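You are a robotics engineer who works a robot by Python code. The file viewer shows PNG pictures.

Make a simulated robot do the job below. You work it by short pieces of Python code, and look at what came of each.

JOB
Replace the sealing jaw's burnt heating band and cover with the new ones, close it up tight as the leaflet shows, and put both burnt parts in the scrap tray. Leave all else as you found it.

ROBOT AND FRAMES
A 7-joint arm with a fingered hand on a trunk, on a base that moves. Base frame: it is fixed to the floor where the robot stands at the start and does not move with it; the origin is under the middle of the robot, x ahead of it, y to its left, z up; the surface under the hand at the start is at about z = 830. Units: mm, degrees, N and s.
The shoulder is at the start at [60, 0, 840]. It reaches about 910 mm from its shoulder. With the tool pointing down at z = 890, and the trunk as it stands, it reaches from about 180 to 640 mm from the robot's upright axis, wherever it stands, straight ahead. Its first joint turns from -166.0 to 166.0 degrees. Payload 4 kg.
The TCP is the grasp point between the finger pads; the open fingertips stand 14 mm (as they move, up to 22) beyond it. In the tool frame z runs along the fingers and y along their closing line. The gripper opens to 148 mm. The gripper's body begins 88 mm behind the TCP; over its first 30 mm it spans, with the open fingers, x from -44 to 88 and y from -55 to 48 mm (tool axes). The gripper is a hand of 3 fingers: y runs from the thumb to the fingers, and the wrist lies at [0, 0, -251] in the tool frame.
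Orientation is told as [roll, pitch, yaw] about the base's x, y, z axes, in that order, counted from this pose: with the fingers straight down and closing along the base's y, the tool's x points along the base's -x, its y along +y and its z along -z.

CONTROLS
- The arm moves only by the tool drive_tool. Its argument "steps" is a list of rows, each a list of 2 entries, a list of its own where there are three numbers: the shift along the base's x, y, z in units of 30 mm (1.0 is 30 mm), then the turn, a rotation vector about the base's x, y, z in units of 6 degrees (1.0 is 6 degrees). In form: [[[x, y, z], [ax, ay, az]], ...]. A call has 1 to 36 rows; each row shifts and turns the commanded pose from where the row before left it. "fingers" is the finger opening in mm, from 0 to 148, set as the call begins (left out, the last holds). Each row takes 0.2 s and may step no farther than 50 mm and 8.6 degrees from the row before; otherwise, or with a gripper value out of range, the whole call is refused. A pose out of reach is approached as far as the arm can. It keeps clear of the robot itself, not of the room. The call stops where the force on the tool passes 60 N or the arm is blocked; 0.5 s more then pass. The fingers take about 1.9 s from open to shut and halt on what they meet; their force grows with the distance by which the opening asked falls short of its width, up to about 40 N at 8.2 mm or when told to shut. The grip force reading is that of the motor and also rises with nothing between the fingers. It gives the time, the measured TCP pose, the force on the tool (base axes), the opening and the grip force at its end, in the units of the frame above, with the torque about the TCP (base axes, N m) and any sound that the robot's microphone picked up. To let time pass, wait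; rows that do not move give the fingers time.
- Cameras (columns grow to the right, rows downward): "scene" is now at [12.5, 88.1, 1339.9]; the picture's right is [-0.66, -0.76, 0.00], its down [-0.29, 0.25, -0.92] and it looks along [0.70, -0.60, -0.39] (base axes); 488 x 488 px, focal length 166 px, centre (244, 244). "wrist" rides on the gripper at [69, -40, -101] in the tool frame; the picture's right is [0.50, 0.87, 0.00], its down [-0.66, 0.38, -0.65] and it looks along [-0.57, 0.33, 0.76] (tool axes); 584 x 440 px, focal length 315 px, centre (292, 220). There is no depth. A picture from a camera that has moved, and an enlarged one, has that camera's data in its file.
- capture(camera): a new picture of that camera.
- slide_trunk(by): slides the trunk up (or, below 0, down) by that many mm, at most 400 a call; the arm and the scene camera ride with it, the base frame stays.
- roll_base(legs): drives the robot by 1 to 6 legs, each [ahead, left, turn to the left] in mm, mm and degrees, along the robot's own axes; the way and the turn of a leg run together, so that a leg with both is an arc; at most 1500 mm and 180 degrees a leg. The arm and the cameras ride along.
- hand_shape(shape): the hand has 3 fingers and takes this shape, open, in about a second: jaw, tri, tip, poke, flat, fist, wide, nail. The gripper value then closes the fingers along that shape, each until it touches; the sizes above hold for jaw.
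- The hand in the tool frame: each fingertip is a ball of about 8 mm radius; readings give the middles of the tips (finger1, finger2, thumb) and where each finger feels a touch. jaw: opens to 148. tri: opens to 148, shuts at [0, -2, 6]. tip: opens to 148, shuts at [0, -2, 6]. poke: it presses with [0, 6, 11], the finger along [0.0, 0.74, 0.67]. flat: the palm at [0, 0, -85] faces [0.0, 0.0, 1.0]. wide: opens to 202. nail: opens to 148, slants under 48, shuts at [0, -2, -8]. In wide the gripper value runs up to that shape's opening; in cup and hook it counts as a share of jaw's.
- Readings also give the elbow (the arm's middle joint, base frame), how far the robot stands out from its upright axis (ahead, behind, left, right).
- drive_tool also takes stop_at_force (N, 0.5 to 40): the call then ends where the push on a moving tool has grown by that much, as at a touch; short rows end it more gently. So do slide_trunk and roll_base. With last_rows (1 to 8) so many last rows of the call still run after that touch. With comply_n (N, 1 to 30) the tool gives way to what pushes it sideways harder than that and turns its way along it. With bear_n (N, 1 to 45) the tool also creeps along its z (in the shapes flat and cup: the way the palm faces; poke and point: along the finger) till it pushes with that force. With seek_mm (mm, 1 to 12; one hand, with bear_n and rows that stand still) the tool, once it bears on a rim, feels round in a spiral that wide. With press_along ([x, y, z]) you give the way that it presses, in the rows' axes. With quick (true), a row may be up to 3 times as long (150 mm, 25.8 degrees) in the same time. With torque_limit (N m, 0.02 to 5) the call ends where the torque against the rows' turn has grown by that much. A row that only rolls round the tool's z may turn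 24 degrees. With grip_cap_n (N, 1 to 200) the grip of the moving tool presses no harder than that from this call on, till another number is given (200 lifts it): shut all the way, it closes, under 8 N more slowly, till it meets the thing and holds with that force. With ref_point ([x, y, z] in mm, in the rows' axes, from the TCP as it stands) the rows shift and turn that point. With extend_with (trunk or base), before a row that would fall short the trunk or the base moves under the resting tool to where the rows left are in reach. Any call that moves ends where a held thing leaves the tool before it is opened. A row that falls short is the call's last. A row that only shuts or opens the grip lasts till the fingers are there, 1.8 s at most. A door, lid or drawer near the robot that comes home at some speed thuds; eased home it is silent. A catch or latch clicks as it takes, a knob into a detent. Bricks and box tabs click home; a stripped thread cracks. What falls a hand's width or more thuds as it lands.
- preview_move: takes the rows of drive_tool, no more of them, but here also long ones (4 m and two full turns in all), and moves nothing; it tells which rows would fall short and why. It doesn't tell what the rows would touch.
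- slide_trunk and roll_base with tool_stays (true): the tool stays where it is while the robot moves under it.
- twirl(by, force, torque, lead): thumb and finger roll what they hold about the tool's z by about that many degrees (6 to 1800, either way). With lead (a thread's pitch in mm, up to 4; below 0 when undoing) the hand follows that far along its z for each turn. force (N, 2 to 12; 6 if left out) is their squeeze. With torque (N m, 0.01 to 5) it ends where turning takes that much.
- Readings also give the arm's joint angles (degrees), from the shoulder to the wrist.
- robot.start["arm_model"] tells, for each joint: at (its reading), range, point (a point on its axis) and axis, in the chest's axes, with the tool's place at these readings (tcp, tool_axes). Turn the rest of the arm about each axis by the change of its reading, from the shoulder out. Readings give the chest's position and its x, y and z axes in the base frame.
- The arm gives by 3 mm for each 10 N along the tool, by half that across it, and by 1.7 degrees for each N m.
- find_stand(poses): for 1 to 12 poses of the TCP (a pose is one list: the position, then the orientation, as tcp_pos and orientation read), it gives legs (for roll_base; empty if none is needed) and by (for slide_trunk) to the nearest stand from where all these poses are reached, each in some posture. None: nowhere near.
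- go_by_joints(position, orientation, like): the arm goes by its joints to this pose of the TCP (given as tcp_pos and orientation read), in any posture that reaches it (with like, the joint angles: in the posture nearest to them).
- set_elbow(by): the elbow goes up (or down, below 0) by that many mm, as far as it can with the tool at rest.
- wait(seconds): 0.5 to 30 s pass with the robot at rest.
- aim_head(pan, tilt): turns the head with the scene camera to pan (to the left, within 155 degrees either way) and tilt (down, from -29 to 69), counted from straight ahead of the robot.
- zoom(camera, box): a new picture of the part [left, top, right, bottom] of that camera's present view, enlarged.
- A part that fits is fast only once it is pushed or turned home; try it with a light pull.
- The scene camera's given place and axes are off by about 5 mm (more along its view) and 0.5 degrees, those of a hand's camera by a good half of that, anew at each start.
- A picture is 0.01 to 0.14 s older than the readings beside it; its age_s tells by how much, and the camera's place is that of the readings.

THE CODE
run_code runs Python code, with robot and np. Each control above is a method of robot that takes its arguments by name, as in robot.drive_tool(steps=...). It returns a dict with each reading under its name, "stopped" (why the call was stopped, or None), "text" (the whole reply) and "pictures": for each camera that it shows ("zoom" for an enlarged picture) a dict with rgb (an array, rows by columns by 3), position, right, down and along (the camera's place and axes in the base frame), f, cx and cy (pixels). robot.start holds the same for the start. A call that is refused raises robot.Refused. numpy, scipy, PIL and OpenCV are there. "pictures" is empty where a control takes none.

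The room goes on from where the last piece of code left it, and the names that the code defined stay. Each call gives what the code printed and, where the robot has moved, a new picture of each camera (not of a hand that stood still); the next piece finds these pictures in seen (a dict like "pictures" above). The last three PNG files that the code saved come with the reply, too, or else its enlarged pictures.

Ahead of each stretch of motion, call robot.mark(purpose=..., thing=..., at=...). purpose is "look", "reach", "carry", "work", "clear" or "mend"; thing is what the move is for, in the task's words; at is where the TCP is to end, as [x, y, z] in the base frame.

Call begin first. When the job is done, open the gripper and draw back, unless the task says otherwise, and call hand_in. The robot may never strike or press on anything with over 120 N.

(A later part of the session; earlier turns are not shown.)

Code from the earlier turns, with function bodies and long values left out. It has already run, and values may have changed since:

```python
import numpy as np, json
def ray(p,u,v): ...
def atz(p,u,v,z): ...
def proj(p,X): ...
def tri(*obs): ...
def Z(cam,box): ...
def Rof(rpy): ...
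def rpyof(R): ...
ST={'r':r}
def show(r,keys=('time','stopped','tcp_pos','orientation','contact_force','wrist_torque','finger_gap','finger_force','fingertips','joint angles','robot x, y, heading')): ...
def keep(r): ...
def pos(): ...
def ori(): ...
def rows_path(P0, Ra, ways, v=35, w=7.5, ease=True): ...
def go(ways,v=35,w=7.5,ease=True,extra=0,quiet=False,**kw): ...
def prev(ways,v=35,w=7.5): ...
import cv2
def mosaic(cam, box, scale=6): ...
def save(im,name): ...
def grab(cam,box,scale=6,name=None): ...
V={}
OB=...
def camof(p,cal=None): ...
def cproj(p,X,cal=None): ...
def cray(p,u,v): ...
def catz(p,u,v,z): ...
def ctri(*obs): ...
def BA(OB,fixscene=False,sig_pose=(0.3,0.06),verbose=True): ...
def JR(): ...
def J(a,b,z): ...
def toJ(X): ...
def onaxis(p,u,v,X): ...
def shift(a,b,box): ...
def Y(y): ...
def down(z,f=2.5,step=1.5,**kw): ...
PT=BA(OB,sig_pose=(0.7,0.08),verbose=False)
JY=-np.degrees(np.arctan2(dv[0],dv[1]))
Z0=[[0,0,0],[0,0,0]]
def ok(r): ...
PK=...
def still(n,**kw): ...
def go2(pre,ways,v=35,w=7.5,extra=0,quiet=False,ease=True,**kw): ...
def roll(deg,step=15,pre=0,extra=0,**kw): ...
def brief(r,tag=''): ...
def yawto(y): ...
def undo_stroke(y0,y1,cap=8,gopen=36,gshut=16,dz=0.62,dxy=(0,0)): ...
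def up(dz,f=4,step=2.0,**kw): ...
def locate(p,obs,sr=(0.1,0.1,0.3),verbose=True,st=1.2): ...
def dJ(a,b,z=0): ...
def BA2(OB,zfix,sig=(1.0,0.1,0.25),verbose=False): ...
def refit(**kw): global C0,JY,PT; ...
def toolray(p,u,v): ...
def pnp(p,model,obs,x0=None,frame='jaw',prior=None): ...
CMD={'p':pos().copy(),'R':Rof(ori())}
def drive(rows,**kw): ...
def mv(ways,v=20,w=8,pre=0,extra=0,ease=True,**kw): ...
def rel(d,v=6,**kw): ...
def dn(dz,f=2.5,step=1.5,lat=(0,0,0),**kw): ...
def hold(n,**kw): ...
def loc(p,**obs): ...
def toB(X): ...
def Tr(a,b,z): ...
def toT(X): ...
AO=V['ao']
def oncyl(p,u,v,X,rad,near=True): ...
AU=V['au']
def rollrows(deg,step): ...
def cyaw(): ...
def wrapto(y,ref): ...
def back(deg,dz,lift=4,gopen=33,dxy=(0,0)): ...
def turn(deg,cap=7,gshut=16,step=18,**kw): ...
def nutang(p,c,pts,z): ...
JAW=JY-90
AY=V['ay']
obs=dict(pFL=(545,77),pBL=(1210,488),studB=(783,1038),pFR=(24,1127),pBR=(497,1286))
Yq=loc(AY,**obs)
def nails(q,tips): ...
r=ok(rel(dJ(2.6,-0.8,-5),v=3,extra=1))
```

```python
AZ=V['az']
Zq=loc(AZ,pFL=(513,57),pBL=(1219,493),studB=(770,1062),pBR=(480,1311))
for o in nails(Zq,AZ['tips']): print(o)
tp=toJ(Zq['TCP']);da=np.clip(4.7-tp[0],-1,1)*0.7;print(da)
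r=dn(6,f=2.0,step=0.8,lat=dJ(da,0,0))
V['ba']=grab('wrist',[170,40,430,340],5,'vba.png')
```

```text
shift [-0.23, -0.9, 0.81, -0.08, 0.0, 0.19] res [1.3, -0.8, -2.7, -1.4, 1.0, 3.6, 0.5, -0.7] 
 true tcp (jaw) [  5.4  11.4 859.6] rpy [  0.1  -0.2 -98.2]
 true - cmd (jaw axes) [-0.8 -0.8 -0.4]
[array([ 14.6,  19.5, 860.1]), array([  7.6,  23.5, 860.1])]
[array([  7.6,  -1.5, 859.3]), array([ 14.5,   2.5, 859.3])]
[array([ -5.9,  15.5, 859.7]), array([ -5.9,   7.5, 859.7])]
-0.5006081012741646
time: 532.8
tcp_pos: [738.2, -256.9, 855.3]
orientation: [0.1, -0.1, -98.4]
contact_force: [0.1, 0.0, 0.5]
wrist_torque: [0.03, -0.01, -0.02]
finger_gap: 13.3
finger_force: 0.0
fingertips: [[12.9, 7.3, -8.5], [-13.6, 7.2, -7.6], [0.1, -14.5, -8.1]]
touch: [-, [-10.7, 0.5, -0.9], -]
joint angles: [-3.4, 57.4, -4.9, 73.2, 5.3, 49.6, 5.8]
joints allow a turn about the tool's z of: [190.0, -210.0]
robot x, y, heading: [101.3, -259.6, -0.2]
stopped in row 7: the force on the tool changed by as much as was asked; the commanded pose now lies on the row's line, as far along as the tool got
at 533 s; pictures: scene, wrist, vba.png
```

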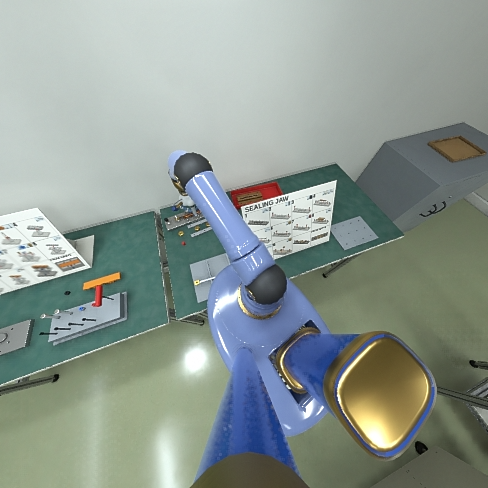

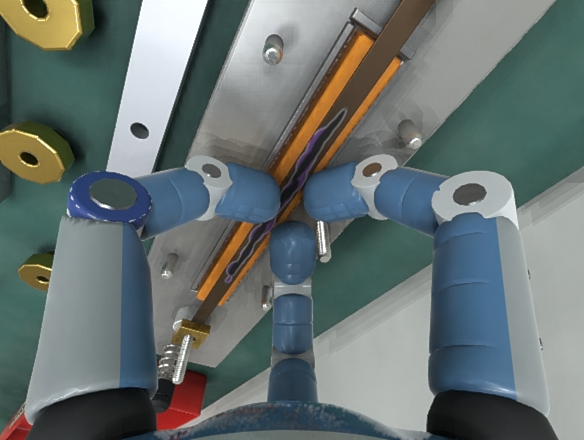

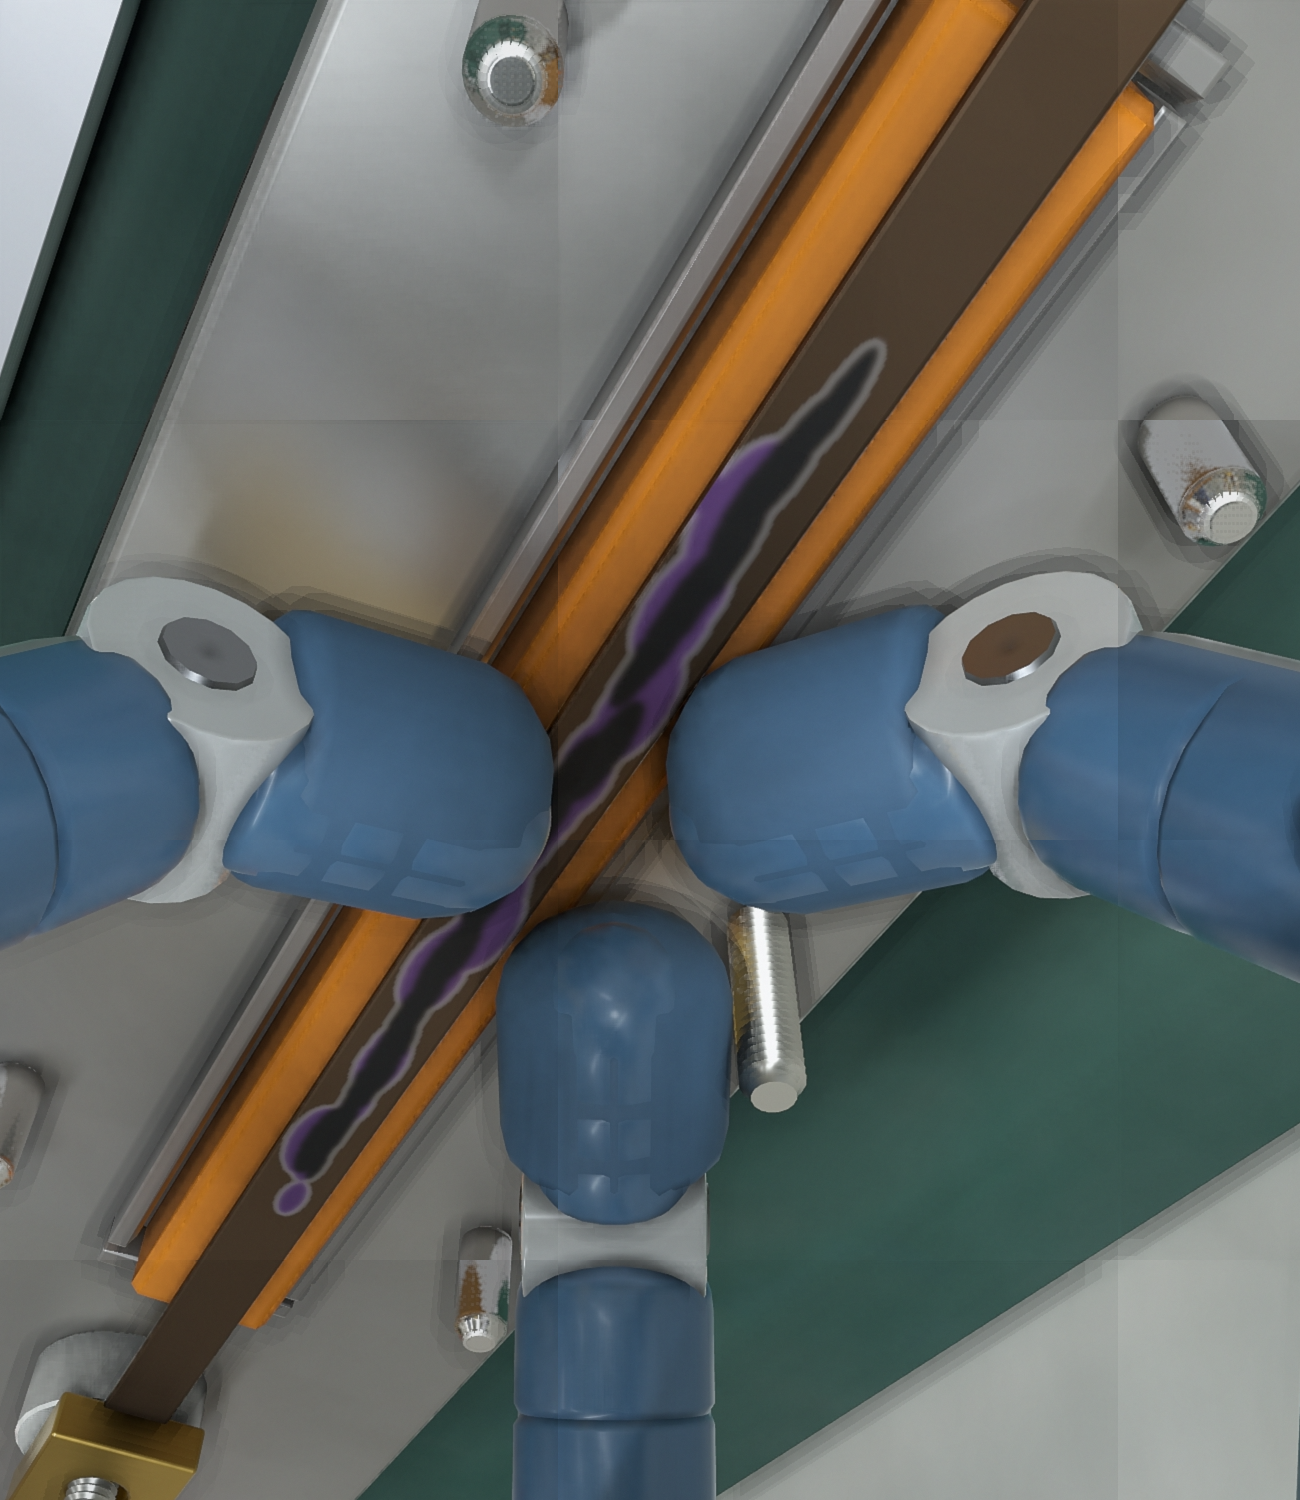

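```python
r=hold(4,bear_n=3)
V['bb']=grab('wrist',[170,40,430,340],5)
BB=V['bb']
def refine(p,ref,uv,uv0=None,half=28,search=45):
    # finds in picture p the feature that lies at uv in picture ref
    g0=cv2.cvtColor(ref['rgb'],cv2.COLOR_RGB2GRAY);g1=cv2.cvtColor(p['rgb'],cv2.COLOR_RGB2GRAY)
    u,v=map(int,uv);u0,v0=(u,v) if uv0 is None else map(int,uv0)
    T=g0[max(v-half,0):v+half,max(u-half,0):u+half];ou,ov=u-max(u-half,0),v-max(v-half,0)
    l,t=max(u0-half-search,0),max(v0-half-search,0);Sx=g1[t:v0+half+search,l:u0+half+search]
    m_=cv2.matchTemplate(Sx,T,cv2.TM_CCOEFF_NORMED);_,sc,_,(x,y)=cv2.minMaxLoc(m_)
    return (l+x+ou,t+y+ov),round(sc,2)
ob={k:refine(BB,V['ba'],uv) for k,uv in dict(pFL=(511,80),pBL=(1234,518),studB=(774,1096),pBR=(477,1341)).items()};print(ob)
Bq=loc(BB,**{k:v[0] for k,v in ob.items()})
print([toJ(Bq['TCP']+Bq['R']@np.array(t)) for t in r['touch'] if t is not None and t!='-'])
print('band edges',[toJ(catz(Bq,u,v,857))[:2] for u,v in [(1020,0),(1185,0),(553,728),(690,688)]])
```

```text
time: 533.8
tcp_pos: [738.3, -256.9, 855.1]
orientation: [0.1, -0.1, -98.4]
contact_force: [0.3, 0.0, 2.7]
mean force: [0.22, -0.3, 2.06]
wrist_torque: [-0.02, 0.04, -0.03]
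finger_gap: 13.5
finger_force: 0.1
fingertips: [[12.9, 7.3, -8.5], [-13.6, 7.2, -7.6], [0.1, -14.5, -8.1]]
touch: [[10.0, 0.9, -0.5], [-10.3, 1.1, 0.3], [1.1, -13.3, -1.1]]
joint angles: [-3.4, 57.4, -4.9, 73.1, 5.3, 49.5, 5.8]
joints allow a turn about the tool's z of: [190.0, -210.0]
robot x, y, heading: [101.3, -259.6, -0.2]
{'pFL': ((510, 80), 0.98), 'pBL': ((1234, 519), 0.98), 'studB': ((774, 1097), 0.99), 'pBR': ((476, 1342), 0.97)}
shift [-0.88, 0.71, -0.24, -0.01, -0.04, 0.09] res [0.8, -2.2, -2.5, 1.0, 0.2, 3.0, 2.2, -1.4] 
 true tcp (jaw) [  4.6  12.1 854.9] rpy [  0.1  -0.1 -98.3]
 true - cmd (jaw axes) [-1.   0.6 -0.2]
[array([  5.5,  22.1, 855.3]), array([  5.6,   1.8, 854.6]), array([ -8.7,  13.2, 855.9])]
band edges [array([-4.5, 75.6]), array([ 3.7, 80.3]), array([-3.5, 17.8]), array([ 3.8, 26.3])]
at 534 s; pictures: scene, wrist, 831_zoom.png, 832_zoom.png, 833_zoom.png
```

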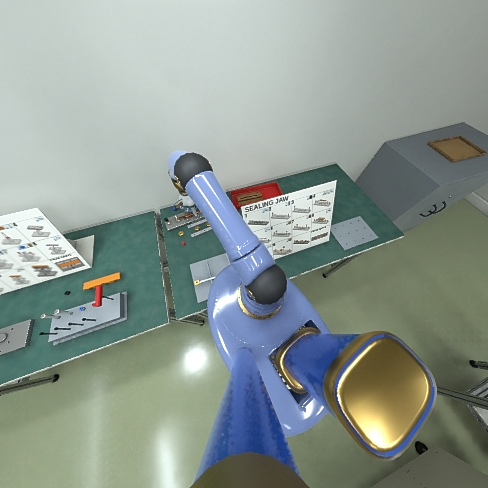

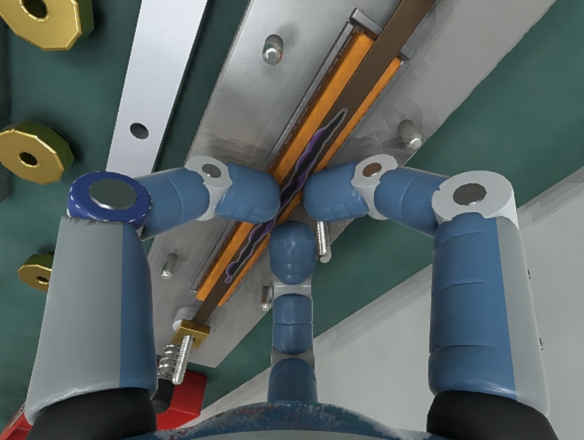

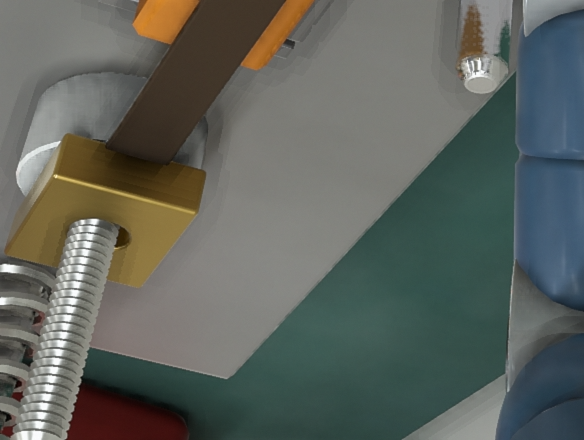

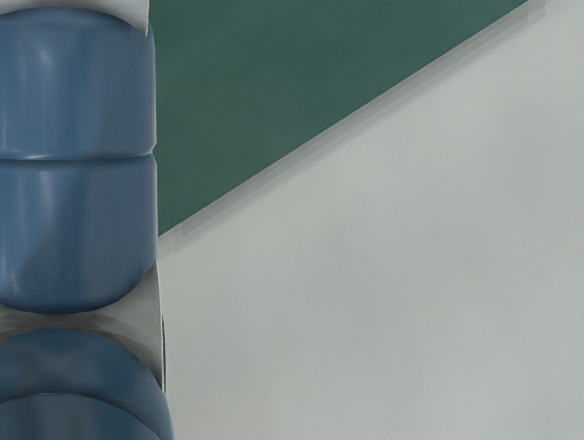

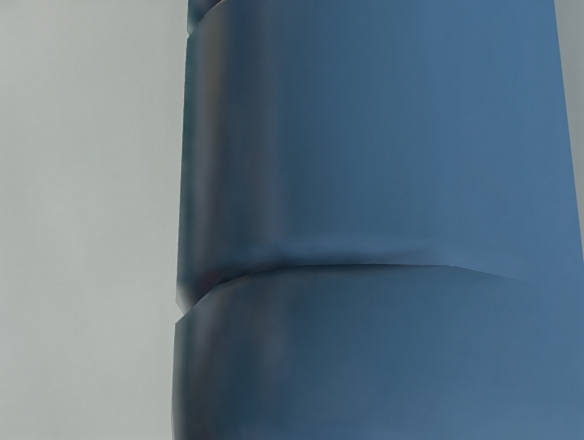

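```python
robot.mark(purpose='work',thing='burnt band',at=list(pos()))
r=hold(5,fingers=0,grip_cap_n=5,bear_n=3)
V['bc']=grab('wrist',[170,40,430,340],5,'vbc.png')
```

```text
time: 535.0
tcp_pos: [738.7, -257.2, 855.3]
orientation: [0.1, -0.1, -98.4]
contact_force: [-1.0, -0.3, 2.6]
mean force: [-0.72, 0.06, 3.14]
wrist_torque: [0.0, 0.06, 0.04]
finger_gap: 7.3
finger_force: 5.6
fingertips: [[6.7, 5.5, -9.4], [-5.6, 4.5, -7.8], [0.1, -14.5, -8.1]]
touch: [-, -, [-0.5, -10.0, -1.7]]
joint angles: [-3.3, 57.5, -4.9, 72.9, 5.3, 49.7, 5.7]
joints allow a turn about the tool's z of: [190.0, -210.0]
robot x, y, heading: [101.3, -259.6, -0.2]
at 535 s; pictures: scene, wrist, vbc.png
```

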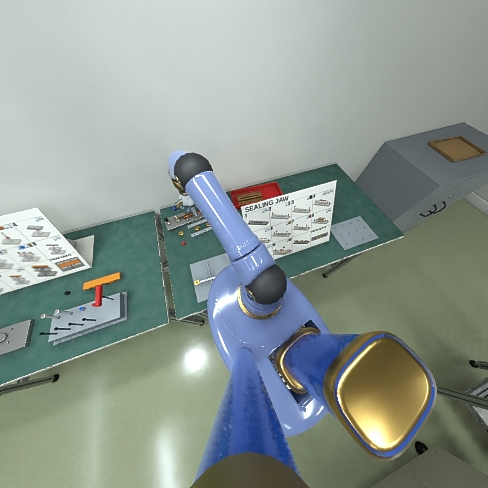

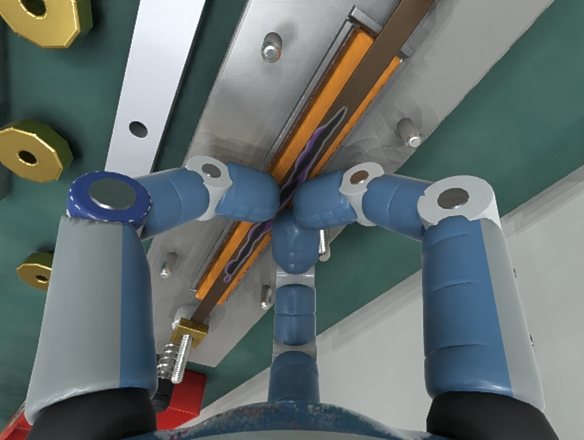

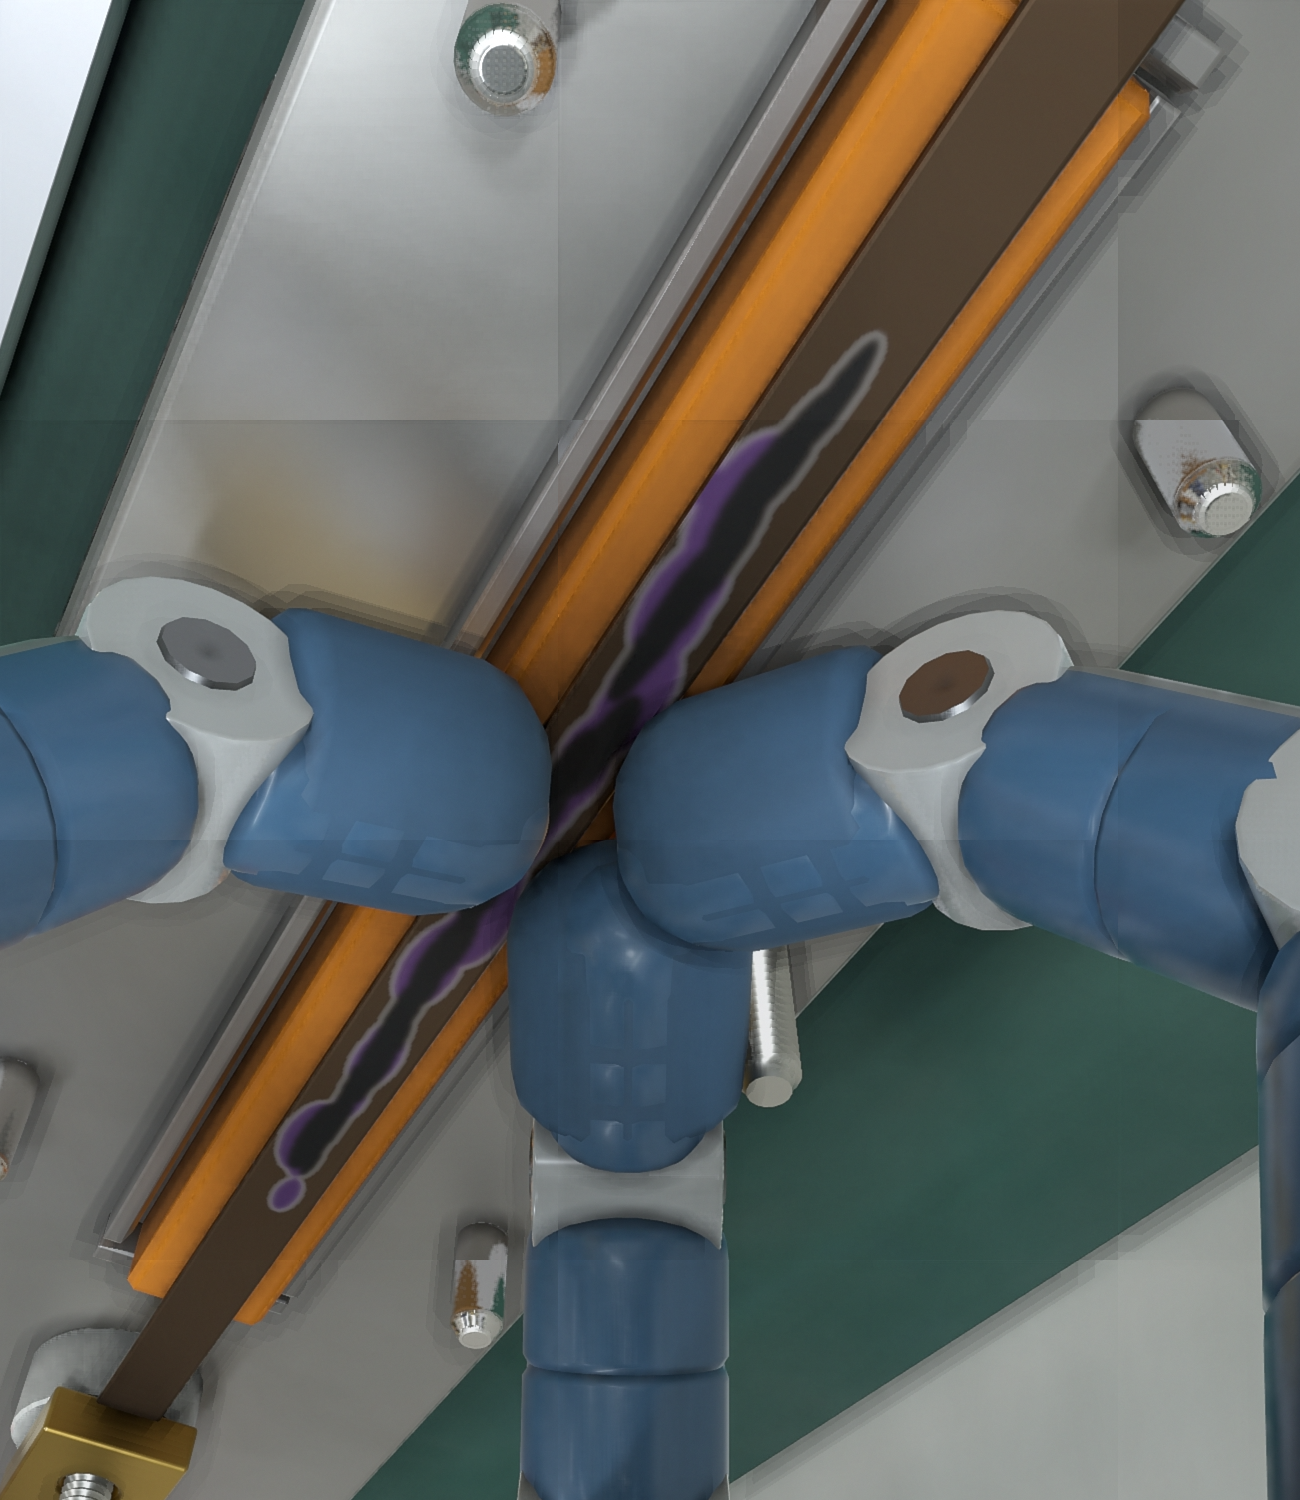

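```python
rows=[Z0,Z0]+[[list(dJ(-0.9,0,0)/30),[0,0,0]]]*3+[Z0,Z0]
r=drive(rows,bear_n=5);show(r)
V['bd']=grab('wrist',[170,40,430,340],5,'vbd.png')
```

```text
time: 536.5
tcp_pos: [736.9, -257.2, 855.5]
orientation: [0.2, -0.1, -98.4]
contact_force: [3.0, 0.7, 4.7]
mean force: [2.25, 1.02, 4.65]
wrist_torque: [0.04, 0.08, -0.01]
finger_gap: 7.9
finger_force: 4.9
fingertips: [[6.8, 5.9, -9.3], [-5.9, 6.0, -8.9], [-0.4, -14.0, -9.3]]
touch: [[3.4, 2.1, -3.9], [-1.7, 1.3, -5.0], [0.6, -10.4, -1.7]]
joint angles: [-3.3, 57.2, -4.9, 73.7, 5.3, 49.1, 5.7]
joints allow a turn about the tool's z of: [190.0, -210.0]
robot x, y, heading: [101.3, -259.6, -0.2]
at 537 s; pictures: scene, wrist, vbd.png
```

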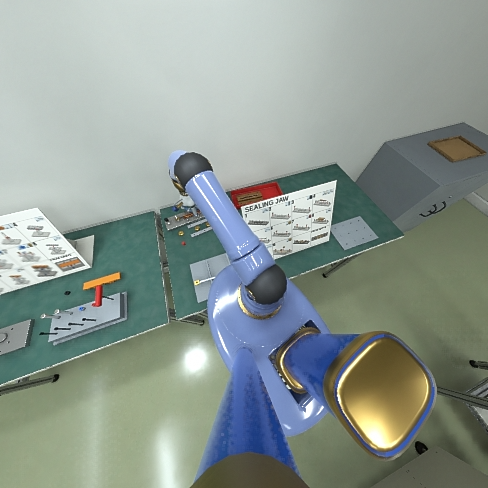

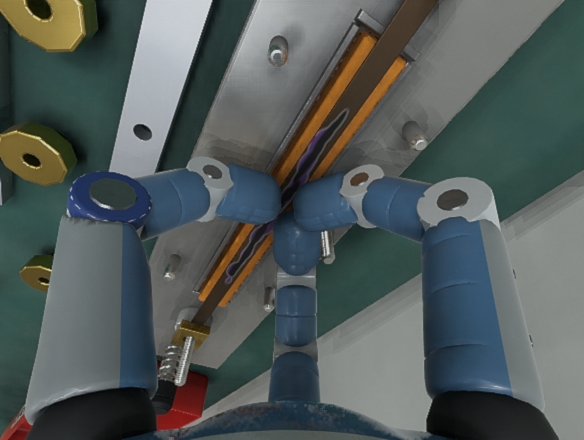

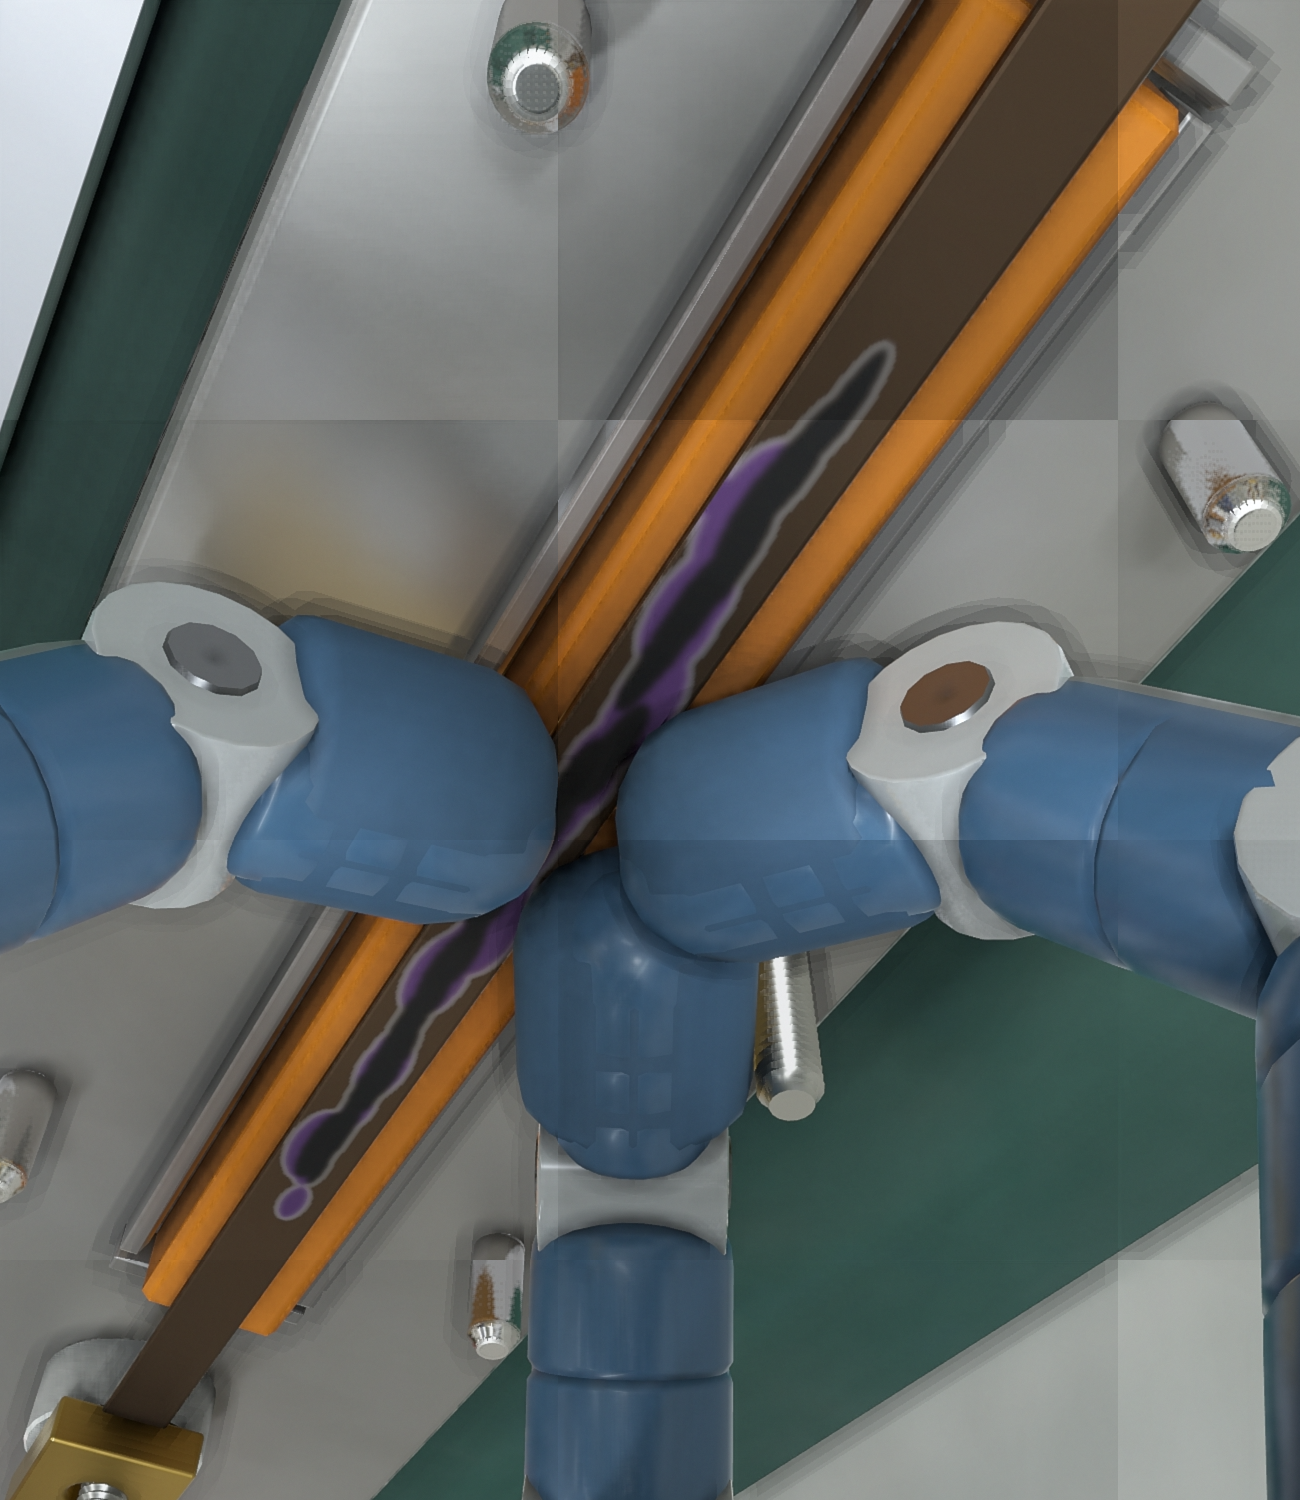

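```python
robot.mark(purpose='carry',thing='burnt band',at=list(Tr(-30,0,860)))
rows=[[list(dJ(1.2,0,1.0)/30),[0,0,0]]]+[[[0,0,2/30],[0,0,0]]]*4
r=drive(rows,stop_at_force=10);show(r)
V['be']=grab('wrist',[150,0,450,380],4,'vbe.png')
```

```text
time: 538.0
tcp_pos: [736.4, -257.3, 862.0]
orientation: [0.1, -0.1, -98.4]
contact_force: [-0.3, -0.5, -0.1]
wrist_torque: [-0.01, -0.01, 0.0]
finger_gap: 5.9
finger_force: 5.0
fingertips: [[6.4, 2.3, -9.1], [-5.9, 6.0, -8.9], [-0.5, -13.7, -8.1]]
touch: [-, [-2.2, 0.9, -3.5], [0.9, -9.7, -1.1]]
joint angles: [-3.4, 56.4, -4.9, 73.9, 5.2, 49.8, 5.7]
joints allow a turn about the tool's z of: [190.0, -210.0]
robot x, y, heading: [101.3, -259.6, -0.2]
at 538 s; pictures: scene, wrist, vbe.png
```

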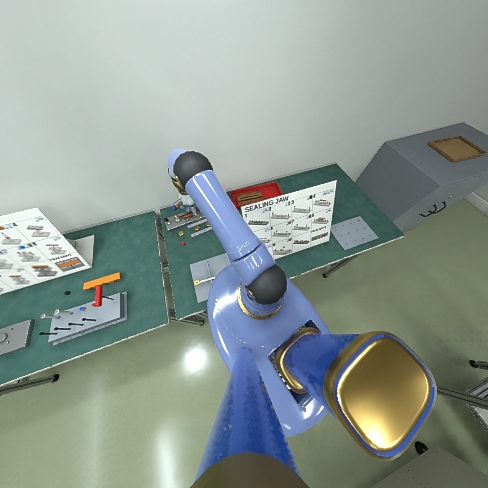

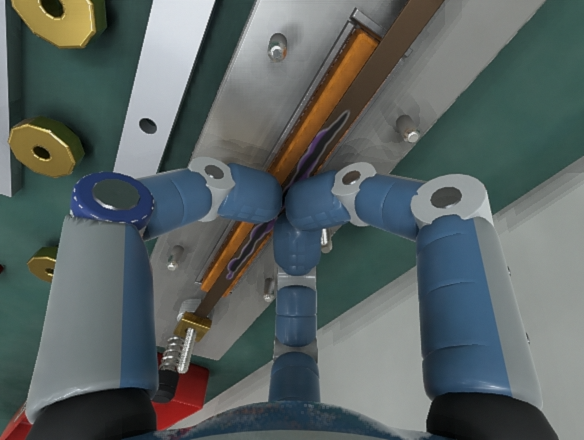

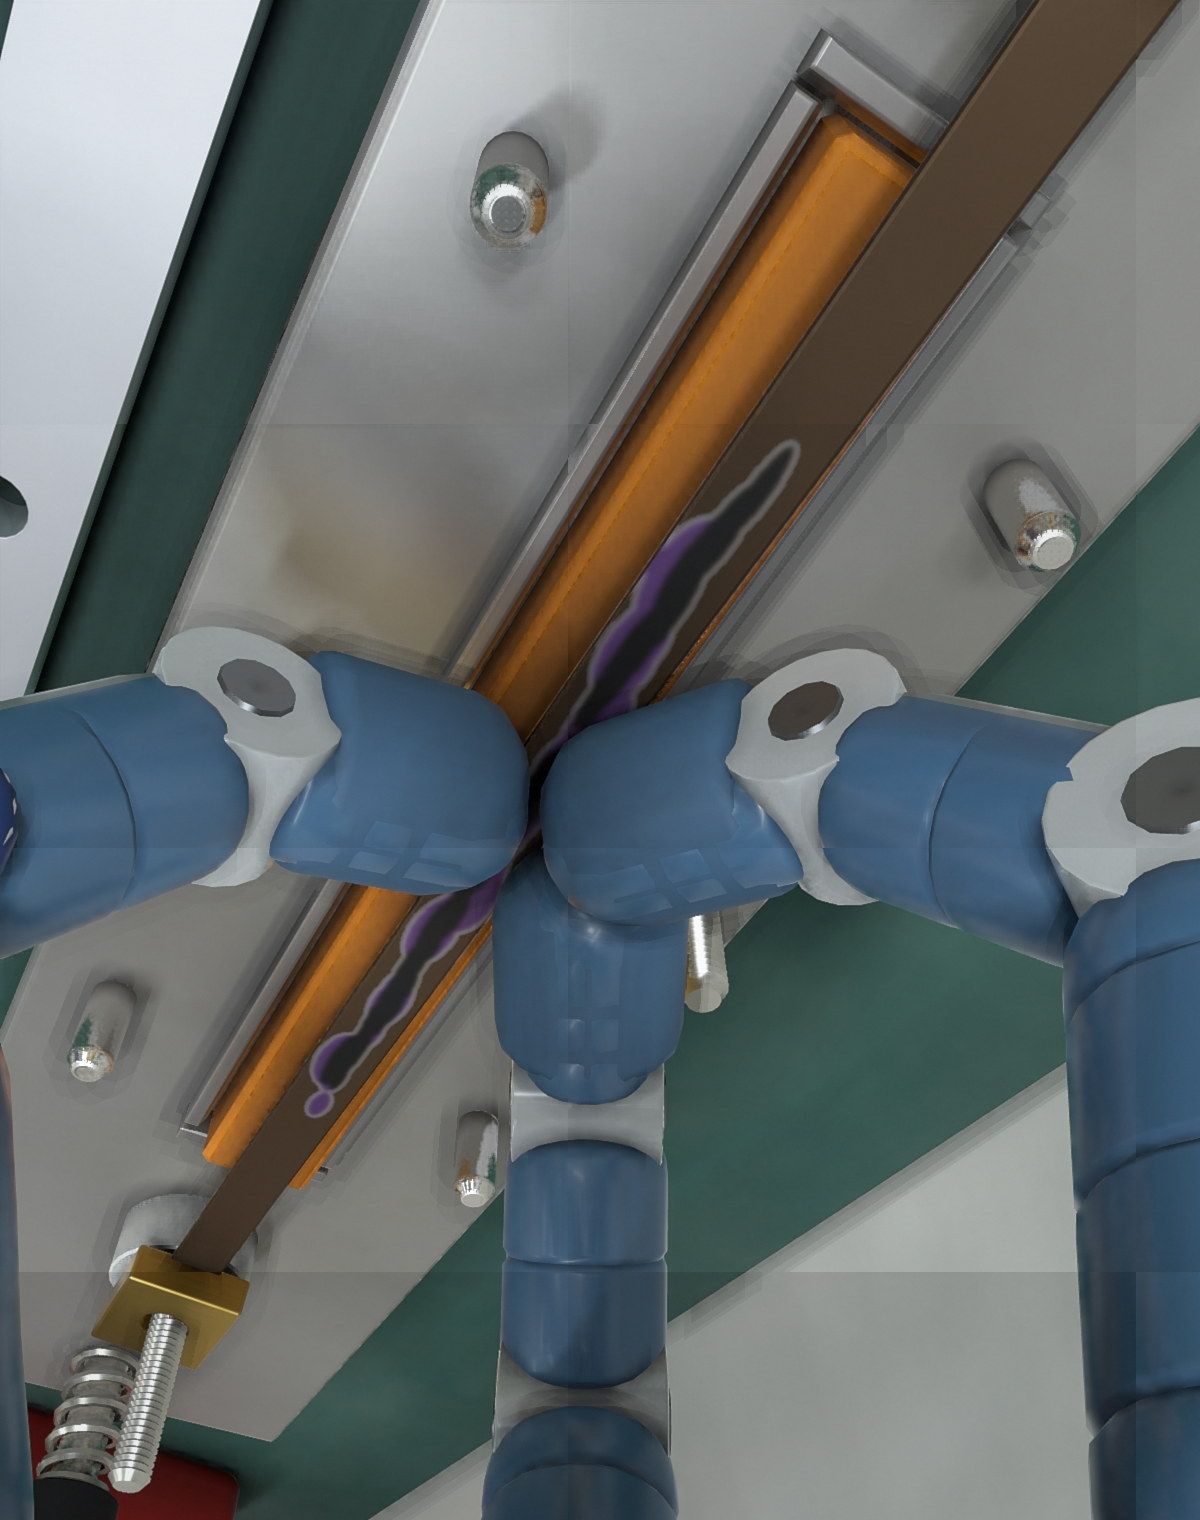

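```python
r=drive([[[0,0,2/30],[0,0,0]]]*6,stop_at_force=5);show(r)
V['bf']=grab('wrist',[150,0,500,400],3,'vbf.png')
z=Z('scene',[160,185,220,240]);save(z['rgb'],'s.png')
```

```text
time: 539.5
tcp_pos: [737.7, -256.6, 873.6]
orientation: [0.1, -0.1, -98.4]
contact_force: [0.1, -0.3, 0.0]
wrist_torque: [-0.01, -0.02, 0.01]
finger_gap: 5.9
finger_force: 4.9
fingertips: [[6.4, 2.3, -9.1], [-5.9, 6.0, -8.9], [-0.5, -13.7, -8.1]]
touch: [-, [-2.5, 0.7, -3.3], [-2.7, -8.8, -0.8]]
joint angles: [-3.4, 55.2, -5.0, 73.8, 5.1, 51.1, 5.8]
joints allow a turn about the tool's z of: [190.0, -210.0]
robot x, y, heading: [101.3, -259.6, -0.2]
at 540 s; pictures: scene, wrist, vbf.png, s.png
```

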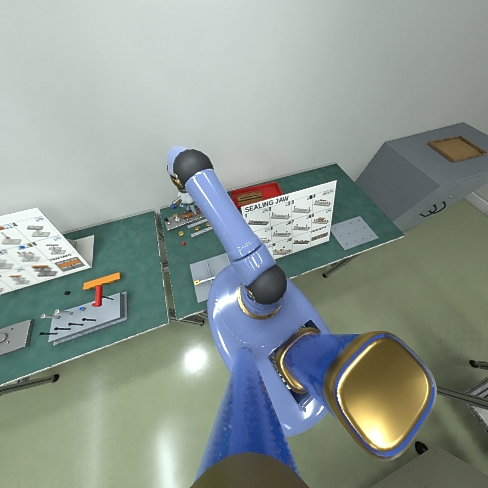

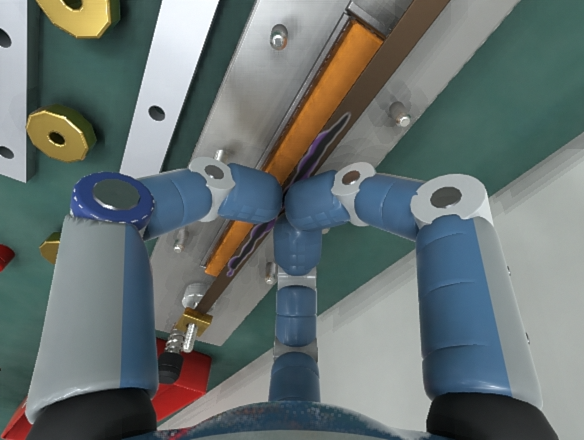

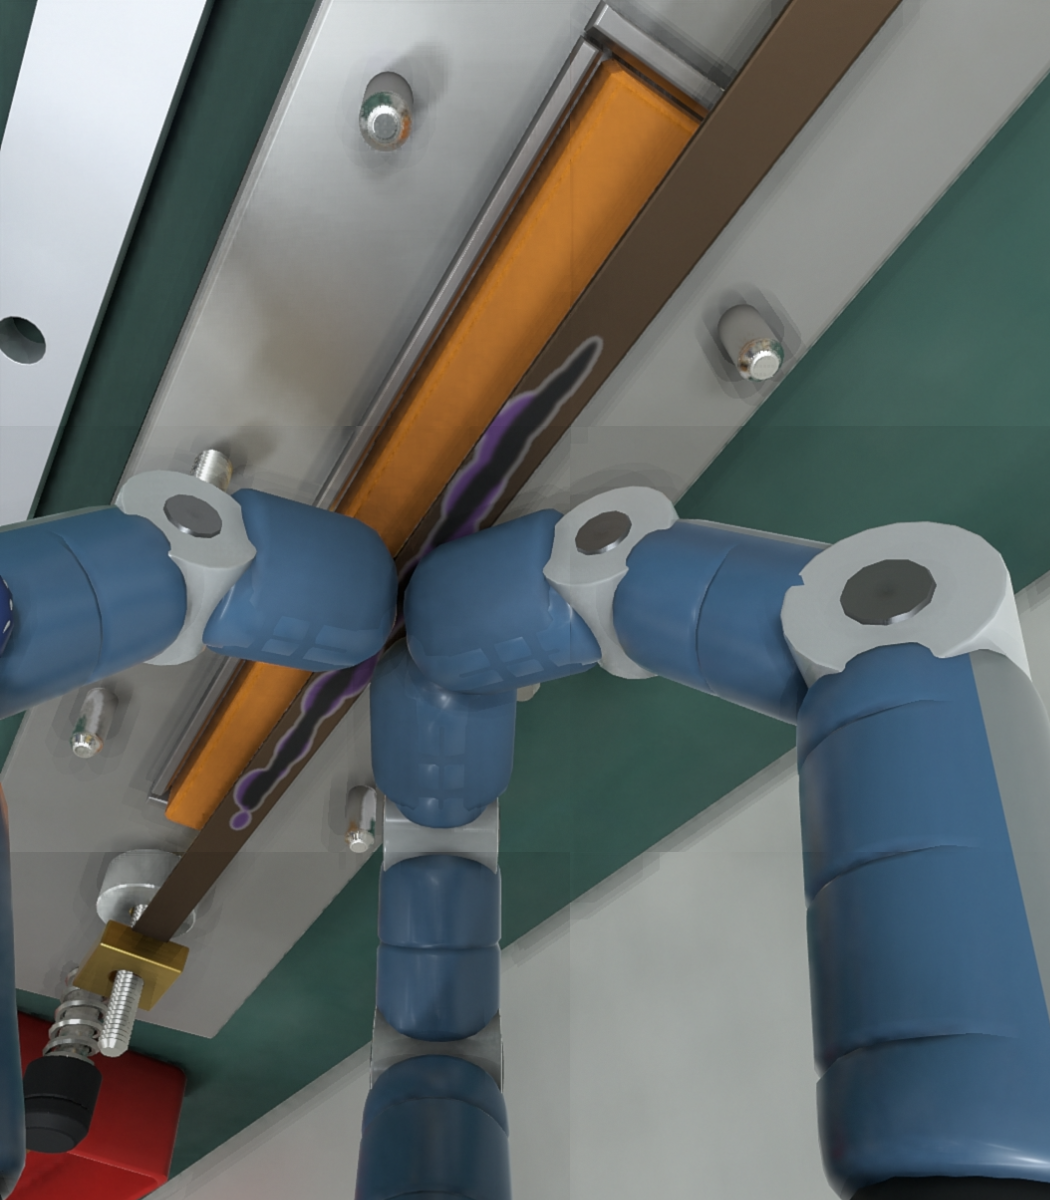

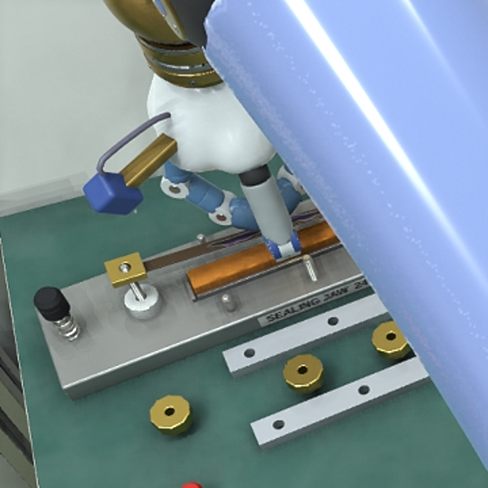

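```python
r=drive([[[0,0,2.5/30],[0,0,0]]]*10+[[[0,0,3/30],[0,0,0]]]*3,stop_at_force=4);show(r)
V['bg']=grab('wrist',[150,0,500,400],3,'vbg.png')
z=Z('scene',[160,185,220,240]);save(z['rgb'],'s.png')
```

```text
time: 542.6
tcp_pos: [737.1, -257.0, 908.7]
orientation: [0.1, -0.1, -98.4]
contact_force: [0.6, 1.4, -1.3]
wrist_torque: [0.0, 0.02, -0.03]
finger_gap: 5.9
finger_force: 5.1
fingertips: [[6.4, 2.3, -9.1], [-5.9, 6.0, -8.9], [-0.5, -13.7, -8.1]]
touch: [-, [-1.4, 1.1, -3.3], [-2.3, -8.3, -1.7]]
joint angles: [-3.6, 51.7, -5.2, 73.9, 4.8, 54.5, 6.0]
joints allow a turn about the tool's z of: [190.0, -210.0]
robot x, y, heading: [101.3, -259.6, -0.2]
at 543 s; pictures: scene, wrist, vbg.png, s.png
```

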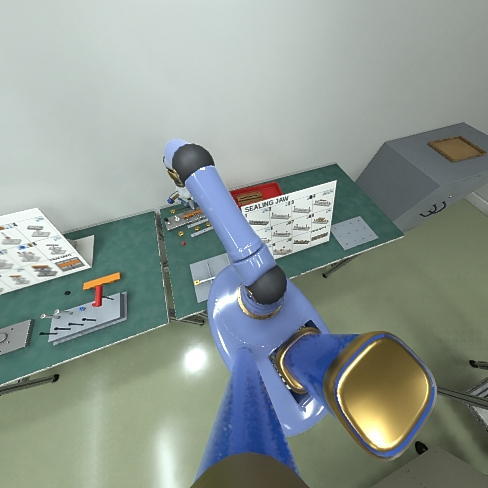

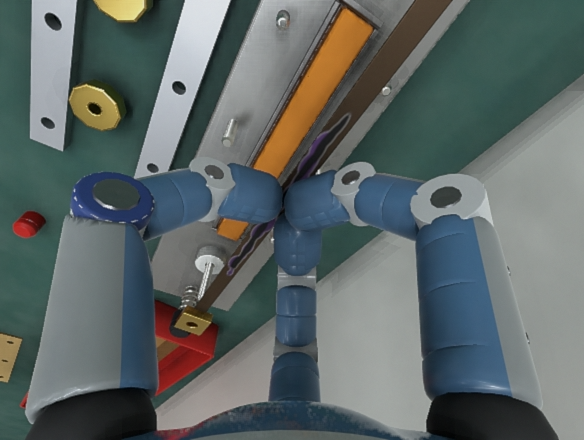

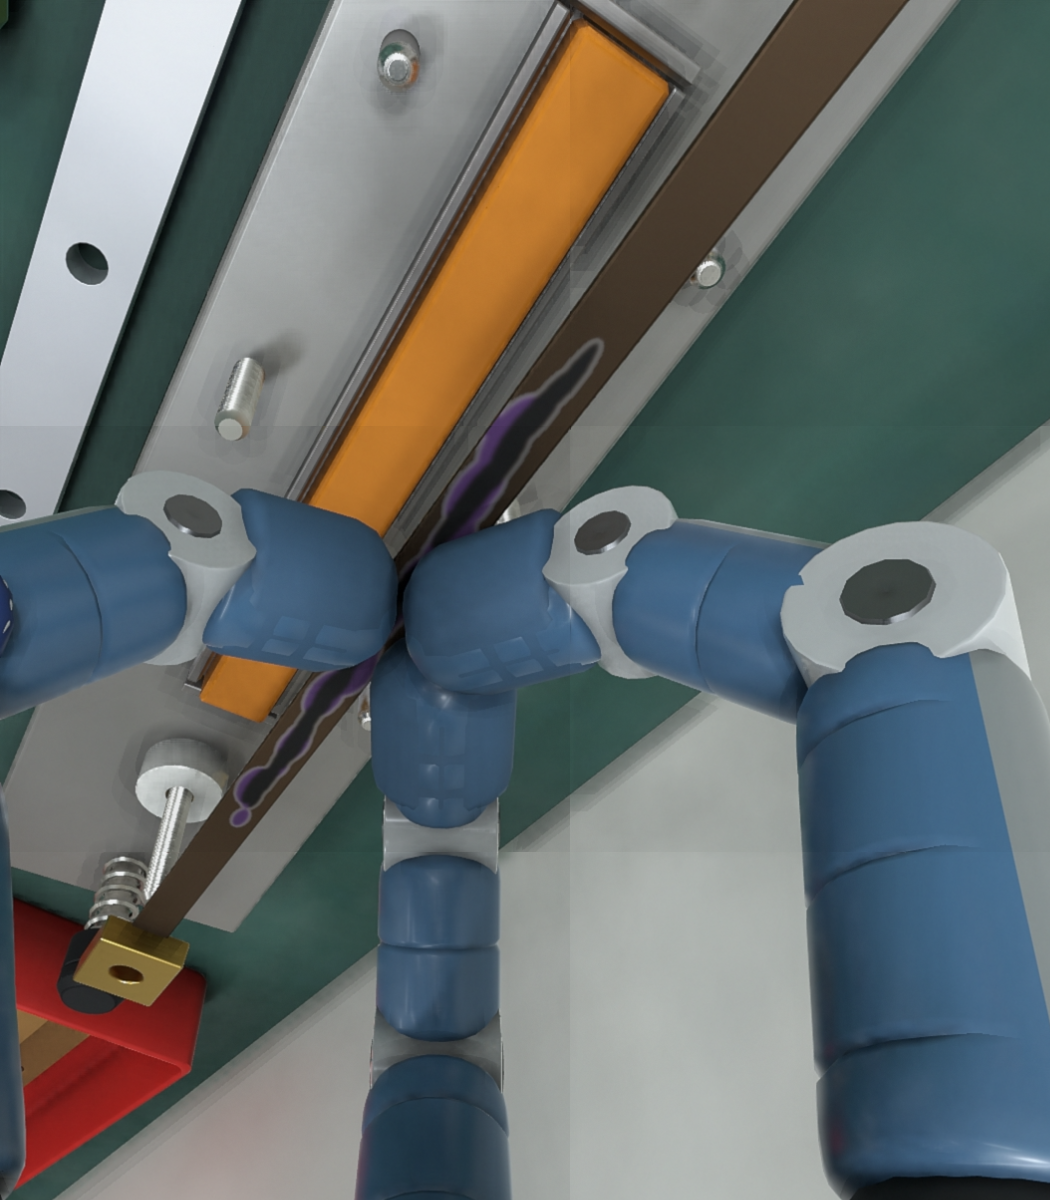

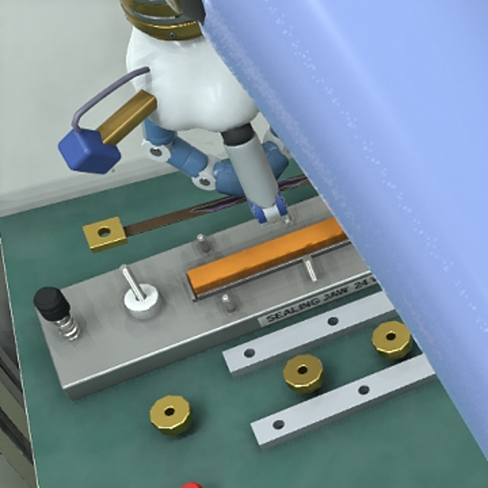

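```python
import inspect
print(CMD, pos(), ori())
print(list(V.keys()))
print(PK); print(PT)
```

```text
{'p': array([ 738.1, -257.4,  910.5]), 'R': array([[ 0.1,  1. ,  0. ],
       [ 1. , -0.1, -0. ],
       [-0. ,  0. , -1. ]])} [ 737.1 -257.   908.7] [  0.1  -0.1 -98.4]
['a', 'sa', 'b', 'c', 'd', 'd2', 'e', 'sb', 'e2', 'f', 'g', 'h', 'sc', 'i', 'j', 'k', 'l', 'm', 'n', 'o', 'p', 'sp', 'q', 'sq', 'r', 's', 't', 'u', 'v', 'w', 'x', 'y', 'z', 'aa', 'ab', 'ac', 'ad', 'ae', 'af', 'ag', 'ah', 'ai', 'aj', 'ak', 'al', 'am', 'an', 'ao', 'sao', 'ap', 'aq', 'ar', 'as', 'at', 'au', 'au2', 'n2', 'av', 'aw', 'ax', 'ay', 'az', 'ba', 'bb', 'bc', 'bd', 'be', 'bf', 'bg']
{'nutF': array([ 632.8, -283.6,  846.2]), 'nutB': array([ 641.5, -223.5,  846.8]), 'nutL': array([ 662.2, -138.5,  846.9]), 'nutR': array([ 627.1, -367. ,  846.8]), 'capL': array([ 601. , -123.9,  844.6]), 'capR': array([ 581.5, -402.6,  845.4])}
{'nutF': array([ 703.5, -263.6,  870.9]), 'nutB': array([ 759. , -271.6,  871.6]), 'pFL': array([ 711.8, -205.9,  859.5]), 'pBL': array([ 767.3, -214. ,  859.5]), 'pFR': array([ 695. , -320.9,  859.1]), 'pBR': array([ 750.7, -329. ,  859.1]), 'capR': array([ 715.5, -373.7,  894.3]), 'capL': array([ 746.8, -160. ,  893.8]), 'sBL': array([ 778.3, -199.6,  855.6]), 'sBR': array([ 757. , -345.8,  855.8]), 'eyeL': array([380.7, -88.4, 850.6]), 'plFL': array([304.6, -51.1, 838. ]), 'plBL': array([481.6, -98.8, 836.7]), 'eyeR': array([ 316.1, -293.4,  855.4]), 'jawFL': array([721.1, -89.7, 829.3]), 'jawFLt': array([720.4, -89.5, 843.8]), 'blkL': array([ 754.2, -110.9,  886.8]), 'blkR': array([ 708.2, -424.1,  886. ]), 'covBL': array([ 755.9, -196.3,  858. ]), 'covFR': array([ 706.4, -338.6,  857.6]), 'sBLi': array([ 760.6, -197.1,  855.5]), 'sFRo': array([ 683.9, -335.5,  855.1]),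 'sFRi': array([ 701.6, -338. ,  855.1]), 'flFR': array([ 683.6, -335.3,  847.5]), 'jawFRt': array([ 667.7, -434. ,  845.7]), 'sFLi': array([ 722.8, -191.5,  855.5]), 'covFL': array([ 727.2, -192.1,  857.8]), 'sFLo': array([ 704.7, -187.8,  854.6]), 'studF': array([ 703.6, -263.5,  867.8]), 'studB': array([ 759.2, -271.8,  867.8]), 'studR': array([ 715.9, -374.2,  887.8]), 'studL': array([ 746.7, -160.2,  887.2]), 'spot': array([ 725. , -315. ,  856.7]), 'btip': array([ 739.6, -212.9,  857.2]), 'lugRa': array([ 708.6, -362.7,  861.2]), 'lugRb': array([ 725.9, -365.2,  860.3]), 'lugRbb': array([ 726. , -365.1,  856. ]), 'lugRc': array([ 723.1, -386. ,  861.7]), 'railBR': array([ 731.4, -347.8,  847.3])}
at 543 s; pictures: none, as the robot has not moved
```

```python
ps=robot.capture(camera='scene')['pictures']['scene']; pw=robot.capture(camera='wrist')['pictures']['wrist']
s=grab('scene',[140,160,340,320],6,'s.png')
save(pw['rgb'],'w.png')
print(ST['r']['text'])
```

```text
time: 542.6
tcp_pos: [737.1, -257.0, 908.7]
orientation: [0.1, -0.1, -98.4]
contact_force: [0.6, 1.4, -1.3]
wrist_torque: [0.0, 0.02, -0.03]
finger_gap: 5.9
finger_force: 5.1
shape: nail
fingertips: [[6.4, 2.3, -9.1], [-5.9, 6.0, -8.9], [-0.5, -13.7, -8.1]]
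touch: [-, [-1.4, 1.1, -3.3], [-2.3, -8.3, -1.7]]
joint angles: [-3.6, 51.7, -5.2, 73.9, 4.8, 54.5, 6.0]
elbow: [450.2, -245.1, 1320.8]
joints allow a turn about the tool's z of: [190.0, -210.0]
trunk travel left (down, up): [-573.0, 17.0]
robot x, y, heading: [101.3, -259.6, -0.2]
stands out: [681.0, 350.0, 323.0, 322.0]
chest position: [106.1, -261.3, 1137.9]
chest axes: [[1.0, 0.0, -0.0003], [0.0, 1.0, -0.0001], [0.0003, 0.0001, 1.0]]
head pan, tilt: [-35.0, 61.9]
at 543 s; pictures: s.png, w.png
```

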